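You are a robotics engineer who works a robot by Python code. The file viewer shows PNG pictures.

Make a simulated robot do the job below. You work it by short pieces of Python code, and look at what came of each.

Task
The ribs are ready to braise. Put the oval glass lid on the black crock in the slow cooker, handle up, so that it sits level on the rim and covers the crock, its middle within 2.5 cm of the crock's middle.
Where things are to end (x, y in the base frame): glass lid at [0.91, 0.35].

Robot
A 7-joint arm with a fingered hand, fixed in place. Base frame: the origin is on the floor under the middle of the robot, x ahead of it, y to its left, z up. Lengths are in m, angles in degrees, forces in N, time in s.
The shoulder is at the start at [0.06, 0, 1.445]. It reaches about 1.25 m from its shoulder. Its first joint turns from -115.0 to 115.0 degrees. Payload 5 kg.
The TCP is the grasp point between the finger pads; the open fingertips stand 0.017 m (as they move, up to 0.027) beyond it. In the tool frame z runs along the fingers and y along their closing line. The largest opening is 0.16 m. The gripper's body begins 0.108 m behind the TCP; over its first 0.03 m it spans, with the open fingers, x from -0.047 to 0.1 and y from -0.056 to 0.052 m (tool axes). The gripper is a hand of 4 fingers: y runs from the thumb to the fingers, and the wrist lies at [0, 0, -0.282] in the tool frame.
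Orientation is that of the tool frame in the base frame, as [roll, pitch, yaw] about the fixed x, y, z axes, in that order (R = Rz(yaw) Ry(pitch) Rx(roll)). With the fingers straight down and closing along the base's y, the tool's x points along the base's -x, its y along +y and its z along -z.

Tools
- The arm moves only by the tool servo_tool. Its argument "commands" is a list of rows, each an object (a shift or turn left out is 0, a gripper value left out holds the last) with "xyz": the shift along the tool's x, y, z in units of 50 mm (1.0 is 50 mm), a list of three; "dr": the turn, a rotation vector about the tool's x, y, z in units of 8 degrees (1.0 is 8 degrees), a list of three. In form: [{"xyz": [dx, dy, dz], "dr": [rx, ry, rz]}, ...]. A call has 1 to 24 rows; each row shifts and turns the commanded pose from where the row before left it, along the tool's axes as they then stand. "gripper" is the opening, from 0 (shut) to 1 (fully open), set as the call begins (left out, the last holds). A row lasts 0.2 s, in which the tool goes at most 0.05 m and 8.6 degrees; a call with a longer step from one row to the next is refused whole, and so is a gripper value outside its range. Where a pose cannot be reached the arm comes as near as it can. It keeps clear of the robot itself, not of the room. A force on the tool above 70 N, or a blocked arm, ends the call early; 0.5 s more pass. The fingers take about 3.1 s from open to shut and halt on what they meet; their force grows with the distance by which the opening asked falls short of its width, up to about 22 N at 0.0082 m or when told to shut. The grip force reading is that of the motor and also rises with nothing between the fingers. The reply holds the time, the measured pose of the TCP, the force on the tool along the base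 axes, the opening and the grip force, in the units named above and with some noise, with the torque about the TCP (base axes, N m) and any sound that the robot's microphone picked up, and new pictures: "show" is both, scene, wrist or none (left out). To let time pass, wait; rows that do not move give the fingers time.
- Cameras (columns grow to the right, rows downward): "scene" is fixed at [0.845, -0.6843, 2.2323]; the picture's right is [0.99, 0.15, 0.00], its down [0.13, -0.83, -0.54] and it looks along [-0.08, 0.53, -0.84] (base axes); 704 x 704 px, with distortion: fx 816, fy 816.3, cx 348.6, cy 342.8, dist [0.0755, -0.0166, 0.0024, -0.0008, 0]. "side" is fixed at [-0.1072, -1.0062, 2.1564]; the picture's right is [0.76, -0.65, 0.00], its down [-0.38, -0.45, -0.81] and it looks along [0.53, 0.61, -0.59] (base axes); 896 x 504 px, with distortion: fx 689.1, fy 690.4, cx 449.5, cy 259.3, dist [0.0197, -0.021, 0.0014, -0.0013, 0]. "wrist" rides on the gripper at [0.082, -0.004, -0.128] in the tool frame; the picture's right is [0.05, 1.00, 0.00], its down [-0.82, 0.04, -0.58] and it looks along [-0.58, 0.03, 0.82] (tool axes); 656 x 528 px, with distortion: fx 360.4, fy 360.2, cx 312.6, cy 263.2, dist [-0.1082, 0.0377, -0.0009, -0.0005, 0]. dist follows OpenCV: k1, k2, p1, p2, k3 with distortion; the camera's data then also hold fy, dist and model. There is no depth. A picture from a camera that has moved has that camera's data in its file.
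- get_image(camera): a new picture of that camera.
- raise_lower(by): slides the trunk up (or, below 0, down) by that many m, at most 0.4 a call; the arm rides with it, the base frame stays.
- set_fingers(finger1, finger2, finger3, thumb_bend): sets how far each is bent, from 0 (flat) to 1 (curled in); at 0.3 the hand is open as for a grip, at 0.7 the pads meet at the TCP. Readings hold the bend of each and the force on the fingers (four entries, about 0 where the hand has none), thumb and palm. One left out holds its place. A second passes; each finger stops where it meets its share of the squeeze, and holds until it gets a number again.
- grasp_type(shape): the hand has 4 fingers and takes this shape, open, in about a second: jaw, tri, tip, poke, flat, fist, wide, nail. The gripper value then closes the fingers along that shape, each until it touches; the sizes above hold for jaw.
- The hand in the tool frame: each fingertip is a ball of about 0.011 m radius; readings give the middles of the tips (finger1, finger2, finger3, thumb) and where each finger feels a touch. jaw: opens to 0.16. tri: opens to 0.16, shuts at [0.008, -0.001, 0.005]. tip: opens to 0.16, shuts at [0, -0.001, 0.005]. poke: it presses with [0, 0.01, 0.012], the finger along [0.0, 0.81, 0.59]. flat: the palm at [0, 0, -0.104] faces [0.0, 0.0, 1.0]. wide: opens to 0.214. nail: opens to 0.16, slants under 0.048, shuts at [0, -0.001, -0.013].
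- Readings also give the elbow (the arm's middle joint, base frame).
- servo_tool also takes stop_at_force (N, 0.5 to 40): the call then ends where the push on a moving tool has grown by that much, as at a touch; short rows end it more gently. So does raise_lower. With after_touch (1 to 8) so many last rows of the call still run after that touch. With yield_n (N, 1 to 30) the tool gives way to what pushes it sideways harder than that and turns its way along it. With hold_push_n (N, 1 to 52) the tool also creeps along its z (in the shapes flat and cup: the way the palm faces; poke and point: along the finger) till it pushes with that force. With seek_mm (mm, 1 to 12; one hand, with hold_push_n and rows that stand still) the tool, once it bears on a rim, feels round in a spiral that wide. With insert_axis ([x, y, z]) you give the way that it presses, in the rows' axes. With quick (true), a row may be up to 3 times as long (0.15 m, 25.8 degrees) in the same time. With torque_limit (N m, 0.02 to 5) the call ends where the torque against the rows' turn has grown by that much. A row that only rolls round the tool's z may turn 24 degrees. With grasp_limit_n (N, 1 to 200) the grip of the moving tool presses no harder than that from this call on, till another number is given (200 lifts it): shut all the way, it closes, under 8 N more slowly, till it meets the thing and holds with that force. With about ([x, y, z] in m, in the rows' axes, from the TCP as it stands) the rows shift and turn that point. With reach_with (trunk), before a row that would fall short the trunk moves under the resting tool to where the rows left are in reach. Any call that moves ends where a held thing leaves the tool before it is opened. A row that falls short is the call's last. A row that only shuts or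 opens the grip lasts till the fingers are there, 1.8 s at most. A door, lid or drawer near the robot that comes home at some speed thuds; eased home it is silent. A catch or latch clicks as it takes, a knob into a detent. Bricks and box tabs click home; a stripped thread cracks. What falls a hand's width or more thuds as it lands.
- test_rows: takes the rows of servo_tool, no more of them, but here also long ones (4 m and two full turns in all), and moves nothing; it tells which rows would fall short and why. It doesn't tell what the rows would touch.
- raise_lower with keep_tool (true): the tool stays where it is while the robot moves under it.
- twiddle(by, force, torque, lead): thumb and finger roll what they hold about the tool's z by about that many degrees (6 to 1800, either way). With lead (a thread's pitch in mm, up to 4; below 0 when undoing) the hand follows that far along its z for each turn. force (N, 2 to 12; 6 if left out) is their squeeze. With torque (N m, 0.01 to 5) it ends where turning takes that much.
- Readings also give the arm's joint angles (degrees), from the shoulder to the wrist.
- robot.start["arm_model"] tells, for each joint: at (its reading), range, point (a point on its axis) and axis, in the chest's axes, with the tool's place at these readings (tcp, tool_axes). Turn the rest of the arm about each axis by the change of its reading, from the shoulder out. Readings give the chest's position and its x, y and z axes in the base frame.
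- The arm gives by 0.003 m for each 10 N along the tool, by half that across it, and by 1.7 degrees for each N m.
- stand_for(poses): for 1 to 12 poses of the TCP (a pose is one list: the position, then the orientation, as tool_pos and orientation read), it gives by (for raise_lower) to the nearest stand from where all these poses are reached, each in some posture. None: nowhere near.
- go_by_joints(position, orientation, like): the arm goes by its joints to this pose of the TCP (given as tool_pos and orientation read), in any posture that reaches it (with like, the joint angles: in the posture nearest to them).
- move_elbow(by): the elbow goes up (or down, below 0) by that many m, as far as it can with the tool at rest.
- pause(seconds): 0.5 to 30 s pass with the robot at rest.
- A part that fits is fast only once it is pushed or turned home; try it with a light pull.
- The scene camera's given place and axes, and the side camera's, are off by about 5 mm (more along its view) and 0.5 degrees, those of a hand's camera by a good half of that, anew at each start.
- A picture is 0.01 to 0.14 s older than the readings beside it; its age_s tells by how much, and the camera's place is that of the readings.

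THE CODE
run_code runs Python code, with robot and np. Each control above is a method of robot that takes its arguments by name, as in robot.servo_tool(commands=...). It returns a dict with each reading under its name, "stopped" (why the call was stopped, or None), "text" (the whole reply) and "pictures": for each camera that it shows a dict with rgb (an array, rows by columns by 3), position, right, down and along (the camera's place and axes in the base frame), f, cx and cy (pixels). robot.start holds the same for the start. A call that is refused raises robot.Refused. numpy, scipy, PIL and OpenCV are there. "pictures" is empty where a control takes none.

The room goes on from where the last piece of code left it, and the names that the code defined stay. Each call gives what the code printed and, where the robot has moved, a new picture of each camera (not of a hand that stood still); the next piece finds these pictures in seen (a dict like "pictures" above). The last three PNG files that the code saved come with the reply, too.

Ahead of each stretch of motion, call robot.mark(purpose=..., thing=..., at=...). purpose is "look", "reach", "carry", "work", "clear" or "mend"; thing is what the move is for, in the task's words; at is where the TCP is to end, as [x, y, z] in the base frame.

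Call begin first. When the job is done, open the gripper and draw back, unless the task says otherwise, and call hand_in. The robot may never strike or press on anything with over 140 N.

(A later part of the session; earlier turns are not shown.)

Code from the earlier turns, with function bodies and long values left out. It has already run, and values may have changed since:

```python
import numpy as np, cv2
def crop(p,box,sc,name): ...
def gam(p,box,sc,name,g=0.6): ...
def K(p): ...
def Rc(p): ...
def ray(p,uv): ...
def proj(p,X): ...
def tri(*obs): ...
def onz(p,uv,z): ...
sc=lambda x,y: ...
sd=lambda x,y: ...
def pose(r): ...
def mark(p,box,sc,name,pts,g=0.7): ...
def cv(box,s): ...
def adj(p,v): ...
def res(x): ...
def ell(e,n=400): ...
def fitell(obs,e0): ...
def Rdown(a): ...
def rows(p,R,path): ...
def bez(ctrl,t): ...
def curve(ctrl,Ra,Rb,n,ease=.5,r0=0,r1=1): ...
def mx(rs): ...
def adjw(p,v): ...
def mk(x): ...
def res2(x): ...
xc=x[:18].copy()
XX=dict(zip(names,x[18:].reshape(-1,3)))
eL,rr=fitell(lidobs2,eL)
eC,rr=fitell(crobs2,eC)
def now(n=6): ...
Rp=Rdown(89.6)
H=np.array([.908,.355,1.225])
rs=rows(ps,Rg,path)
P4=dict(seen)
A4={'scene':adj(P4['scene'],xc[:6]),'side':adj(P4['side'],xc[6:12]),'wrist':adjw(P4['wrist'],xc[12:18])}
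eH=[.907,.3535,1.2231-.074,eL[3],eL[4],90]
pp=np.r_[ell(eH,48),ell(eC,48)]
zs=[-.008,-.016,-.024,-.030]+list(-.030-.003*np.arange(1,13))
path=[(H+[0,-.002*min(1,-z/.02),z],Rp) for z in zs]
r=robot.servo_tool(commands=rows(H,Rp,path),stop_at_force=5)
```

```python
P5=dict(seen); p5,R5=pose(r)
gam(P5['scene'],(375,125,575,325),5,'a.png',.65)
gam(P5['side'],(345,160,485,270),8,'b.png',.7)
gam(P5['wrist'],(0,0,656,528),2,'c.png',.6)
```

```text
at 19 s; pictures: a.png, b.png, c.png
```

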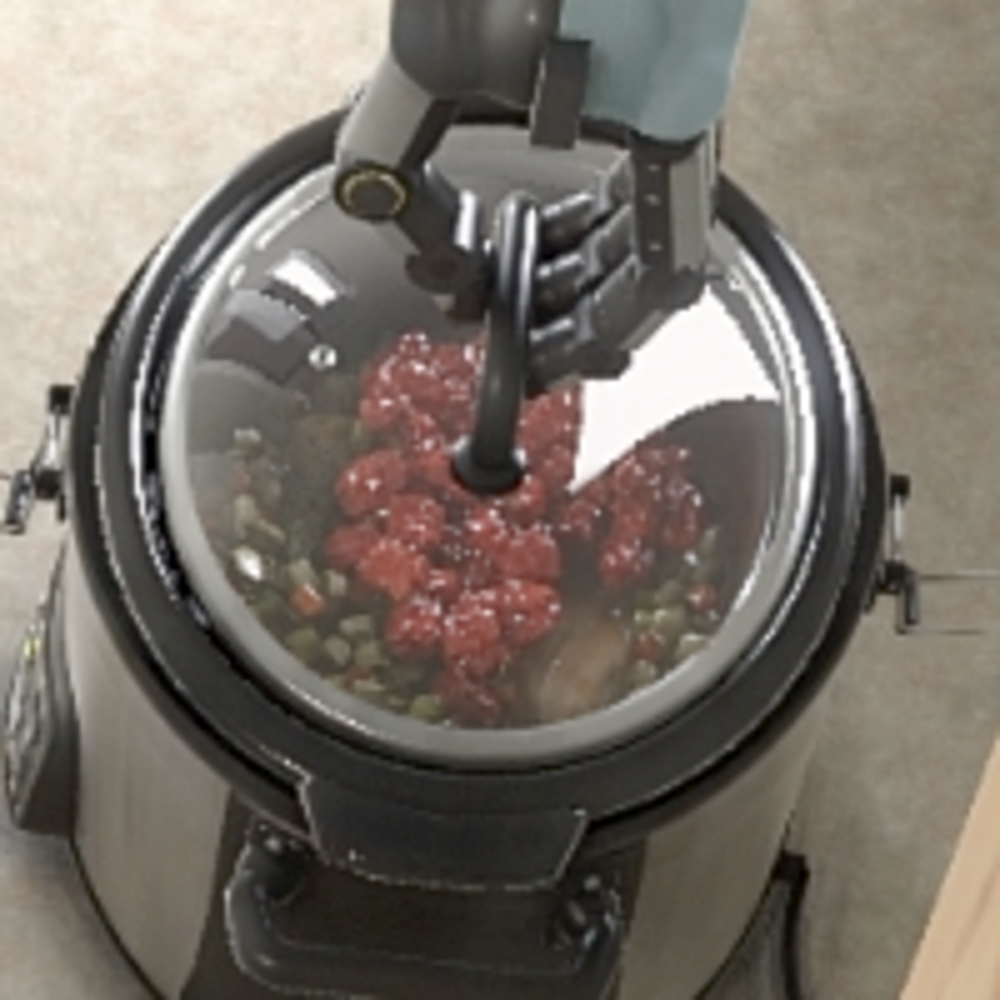

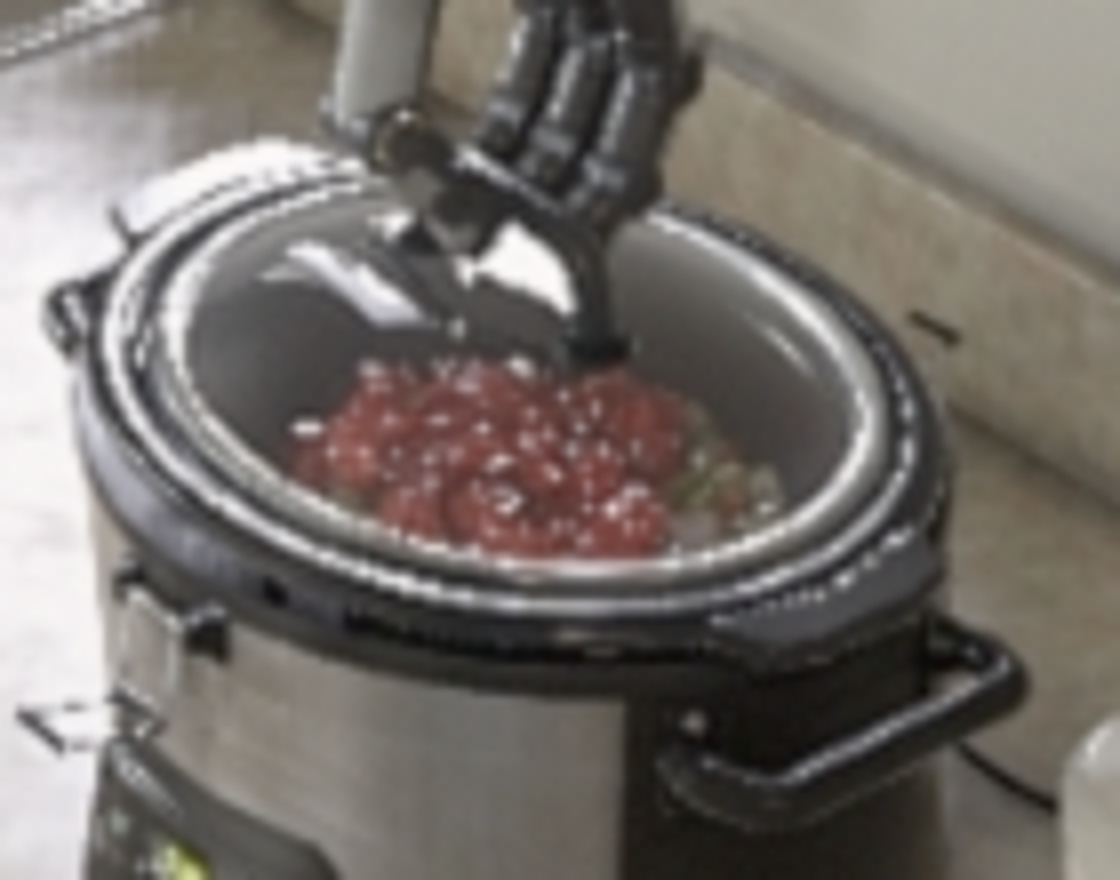

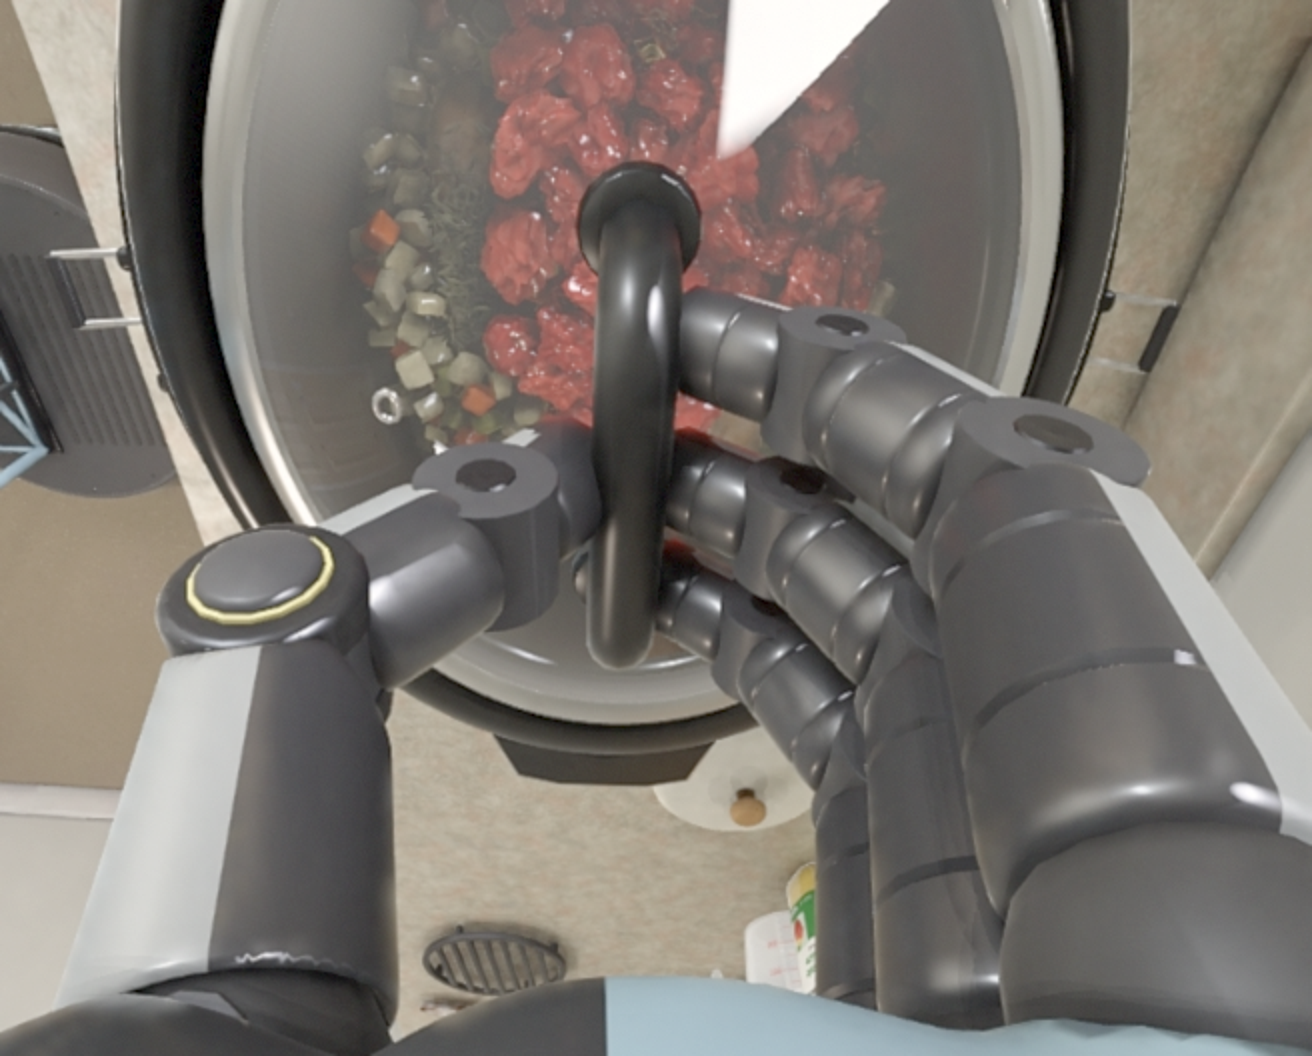

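```python
robot.mark(purpose='carry',thing='glass lid',at=[.908,.3535,1.179])
r=robot.servo_tool(commands=[{'xyz':[0,0,.03]},{'xyz':[0,0,.03]},{'xyz':[0,0,0]},{'xyz':[0,0,0]}]);print(r['text'])
if r['force'][2]>-3.5:
    robot.mark(purpose='clear',thing='glass lid',at=[.908,.3535,1.179])
    r=robot.servo_tool(commands=[{'xyz':[0,0,0]}],gripper=0.4);print(r['text'])
```

```text
clock: 19.8
tool_pos: [0.9075, 0.3535, 1.1814]
orientation: [180.0, 0.1, 89.6]
force: [1.0, -0.1, -3.1]
mean force: [0.48, -0.23, -3.18]
wrist_torque: [0.06, -0.09, -0.02]
gripper_width: 0.0068
grasp_force: 22.5
shape: jaw
bend: [0.69, 0.7, 0.7, 0.68]
finger forces: [5.5, 4.1, 4.7, 0.0, 15.9, 0.0]
fingertips: [[0.03, 0.0134, 0.0042], [-0.001, 0.0107, 0.0049], [-0.0299, 0.0119, 0.006], [0.0004, -0.0137, 0.0027]]
touch: [[0.0323, 0.007, 0.0043], [-0.0008, 0.0068, 0.0016], [-0.03, 0.0058, 0.0026], [0.0001, -0.0078, 0.0009]]
joint angles: [-30.5, 68.2, -21.4, 45.7, 21.2, 68.9, 14.7]
elbow: [0.4804, 0.2277, 1.5899]
joints allow a turn about the tool's z of: [170.0, -200.0]
trunk travel left (down, up): [-0.799, 0.191]
chest position: [0.0017, 0.0012, 1.443]
chest axes: [[1.0, -0.0001, -0.0004], [0.0001, 1.0, -0.0003], [0.0004, 0.0003, 1.0]]
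clock: 23.0
tool_pos: [0.9075, 0.3534, 1.1818]
orientation: [-179.9, 0.2, 89.6]
force: [1.0, 0.4, 0.3]
mean force: [0.08, -0.27, -1.27]
wrist_torque: [-0.04, 0.02, 0.03]
gripper_width: 0.0638
grasp_force: 0.1
shape: jaw
bend: [0.54, 0.54, 0.54, 0.54]
finger forces: [0.1, 0.0, 0.1, 0.1, 0.0, 0.1]
fingertips: [[0.0302, 0.0424, 0.0053], [0.0003, 0.0426, 0.0059], [-0.0298, 0.0413, 0.0059], [-0.0007, -0.0435, 0.0045]]
joint angles: [-30.4, 68.4, -21.4, 45.3, 21.1, 69.2, 14.7]
elbow: [0.4797, 0.2295, 1.5897]
joints allow a turn about the tool's z of: [170.0, -200.0]
trunk travel left (down, up): [-0.799, 0.191]
chest position: [0.0014, 0.0011, 1.4429]
chest axes: [[1.0, 0.0, -0.0001], [0.0, 1.0, -0.0003], [0.0001, 0.0003, 1.0]]
at 23 s; pictures: scene, wrist, side
```

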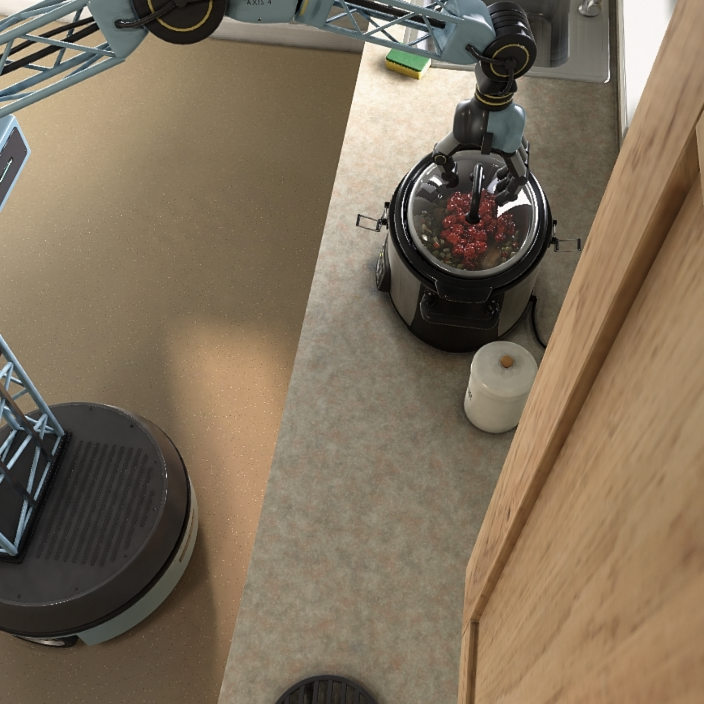

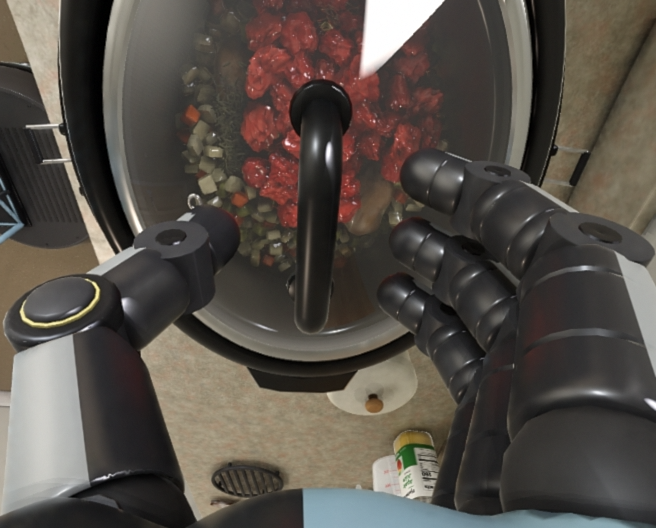

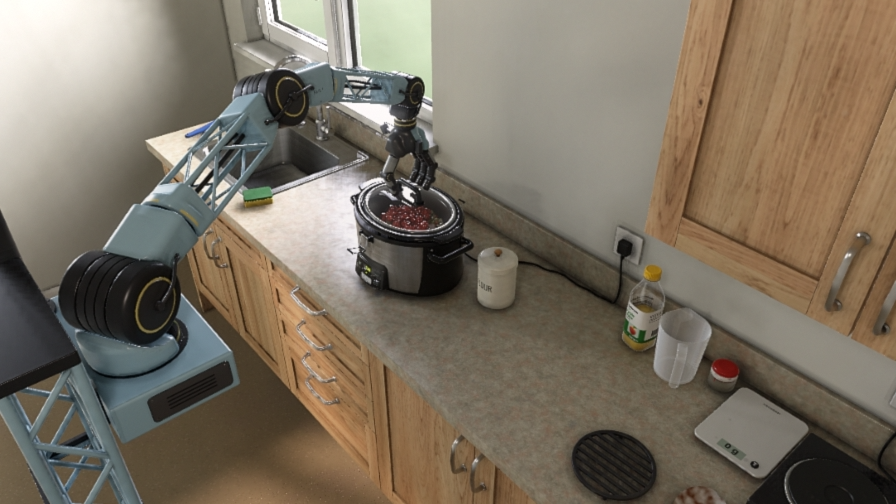

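```python
P6=dict(seen); p6,R6=pose(r)
E=np.array([.78,.353,1.36])
robot.mark(purpose='clear',thing='glass lid',at=E.tolist())
path=curve([p6,p6+[0,0,.10],p6+[-.02,0,.16],E],Rp,Rp,9,ease=.7)
r=robot.servo_tool(commands=rows(p6,Rp,path),gripper=1.0,show='both');print(r['text'])
```

```text
clock: 25.5
tool_pos: [0.7813, 0.3542, 1.3584]
orientation: [-179.9, 0.2, 89.6]
force: [-0.1, 0.1, 0.0]
wrist_torque: [0.04, 0.01, 0.01]
gripper_width: 0.1598
grasp_force: 0.0
shape: jaw
bend: [0.3, 0.3, 0.3, 0.28]
finger forces: [0.0, 0.0, 0.1, 0.0, 0.0, 0.0]
fingertips: [[0.0297, 0.0893, 0.0072], [0.0001, 0.0903, 0.0067], [-0.0306, 0.0914, 0.0056], [0.0008, -0.0936, 0.0041]]
joint angles: [-39.7, 43.8, -23.7, 72.1, 17.4, 67.7, 15.7]
elbow: [0.3574, 0.2255, 1.7781]
joints allow a turn about the tool's z of: [180.0, -220.0]
trunk travel left (down, up): [-0.799, 0.191]
chest position: [0.0015, 0.0011, 1.4433]
chest axes: [[1.0, -0.0001, -0.0002], [0.0001, 1.0, -0.0003], [0.0002, 0.0003, 1.0]]
at 25 s; pictures: scene, wrist, side
```

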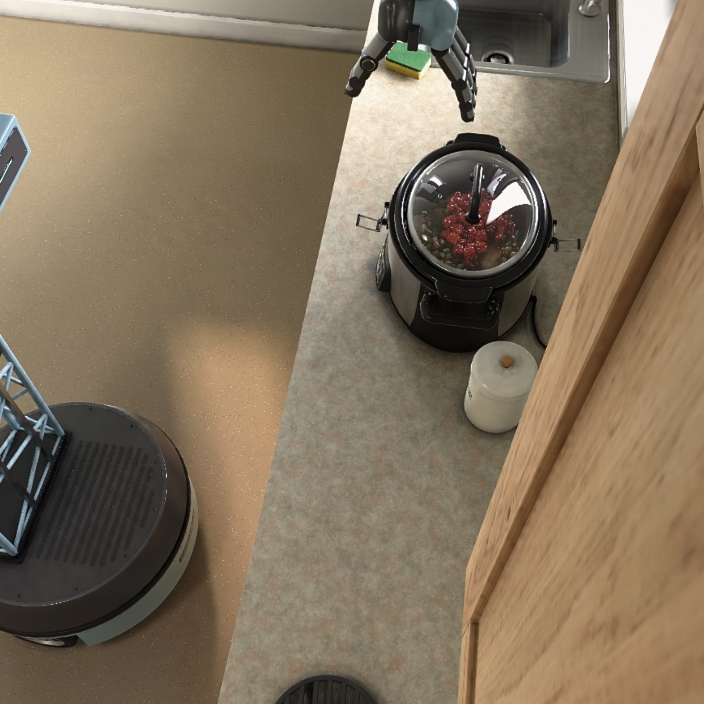

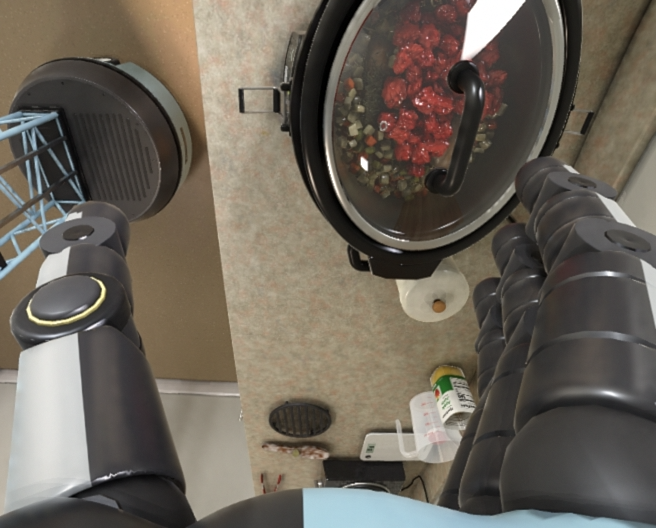

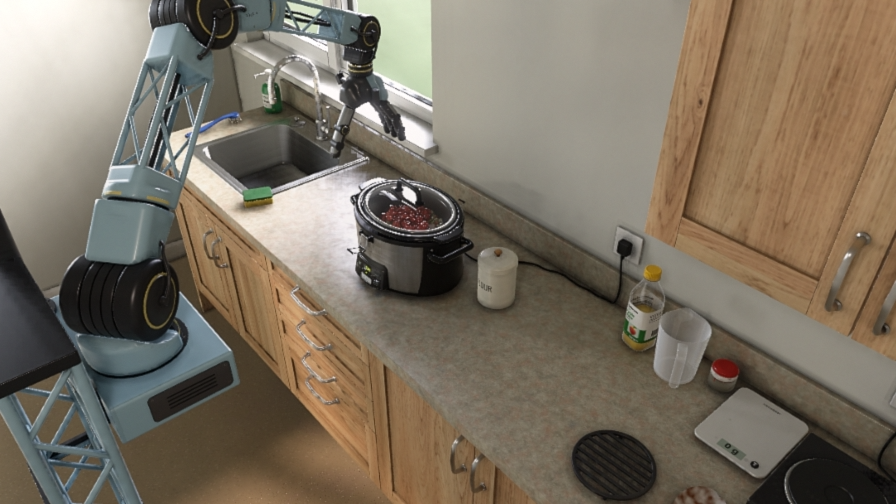

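```python
P7=dict(seen)
A7={'scene':adj(P7['scene'],xc[:6]),'side':adj(P7['side'],xc[6:12]),'wrist':adjw(P7['wrist'],xc[12:18])}
eF=[eC[0],eC[1]-.002,1.108,eL[3],eL[4],90]
pp=ell(eF,36)
mark(A7['scene'],(375,125,575,325),5,'a.png',pp,.65)
mark(A7['side'],(345,160,485,270),8,'b.png',pp,.7)
mark(A7['wrist'],(0,0,656,528),2,'c.png',pp,.7)
```

```text
at 25 s; pictures: a.png, b.png, c.png
```

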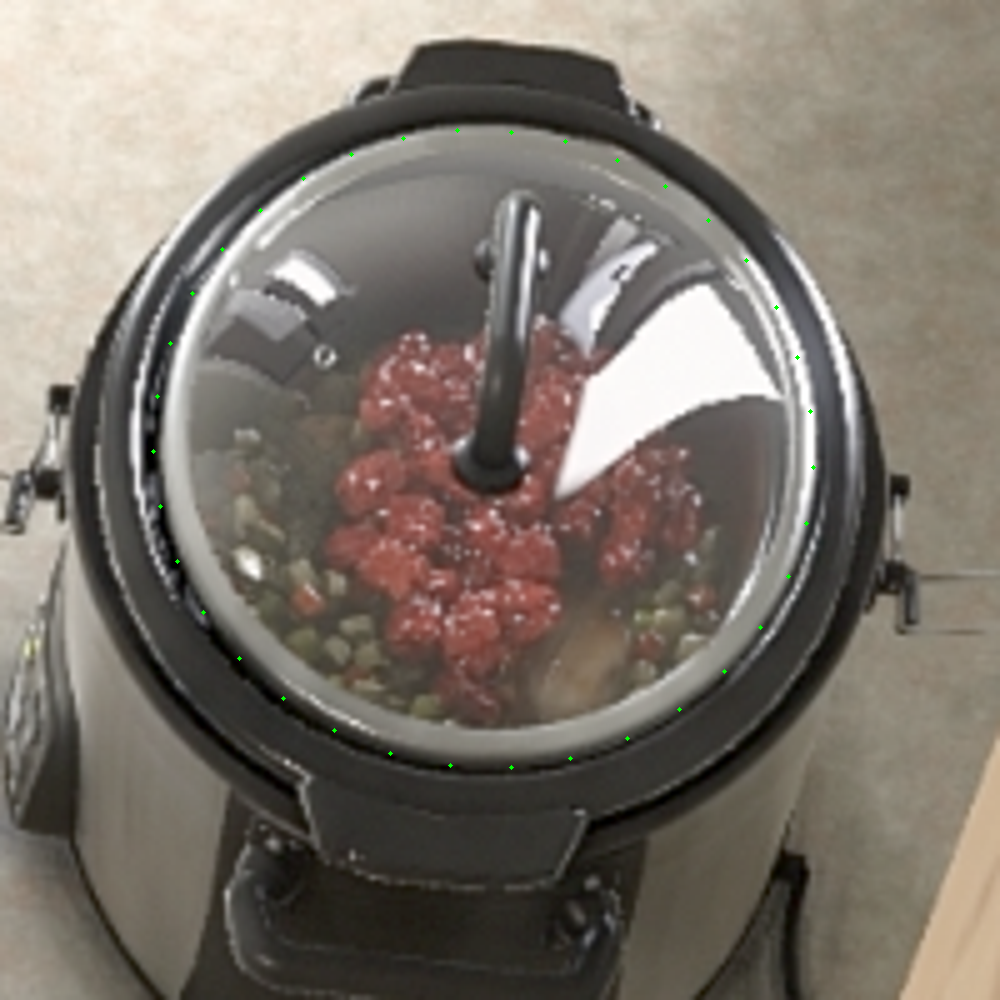

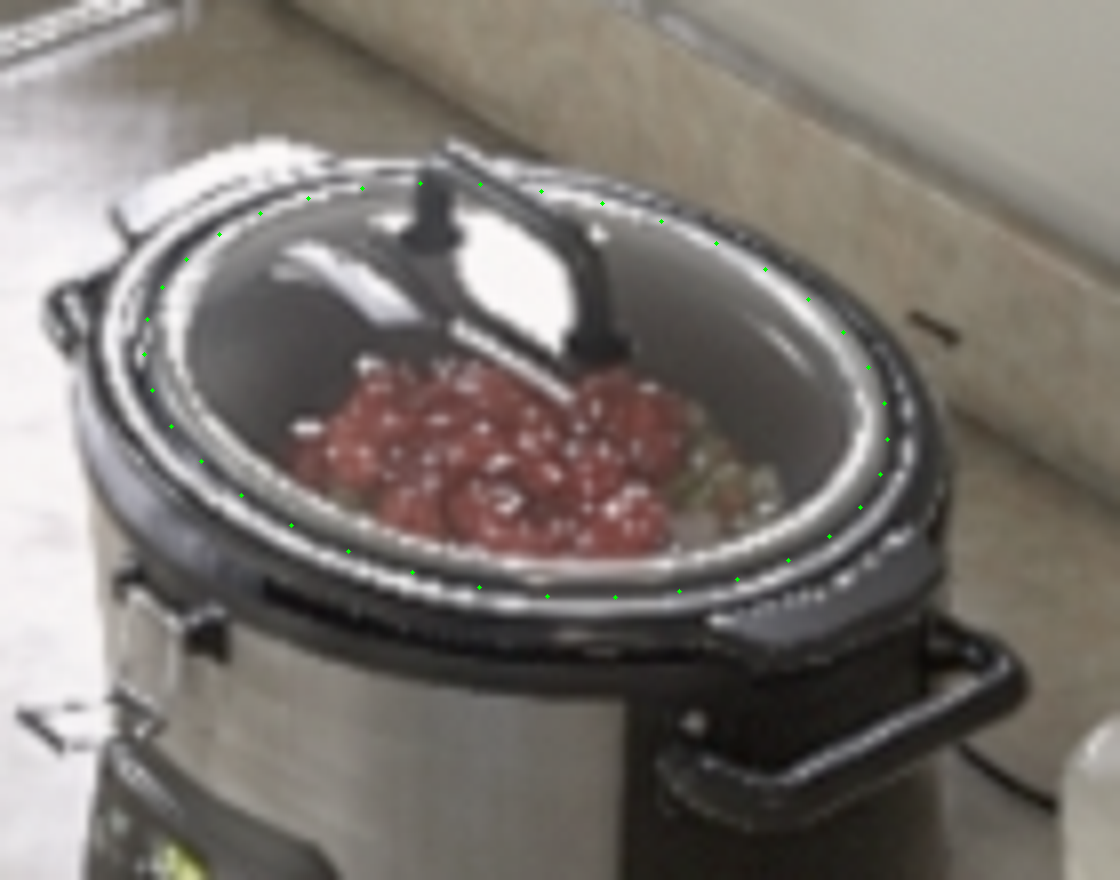

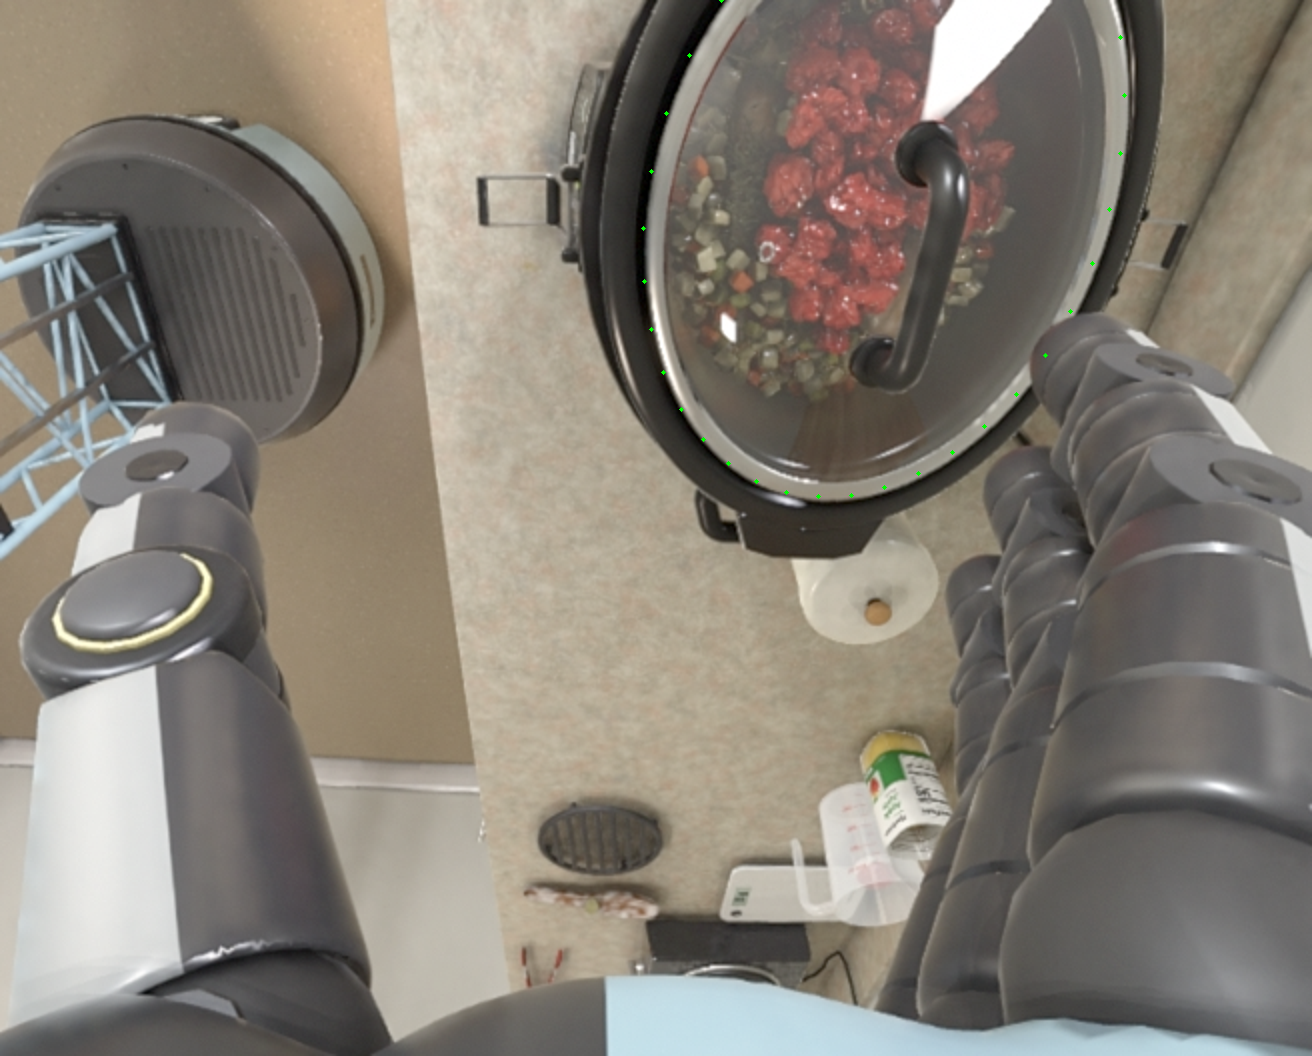

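Request:
hand_in()

```text
Handed in.
```

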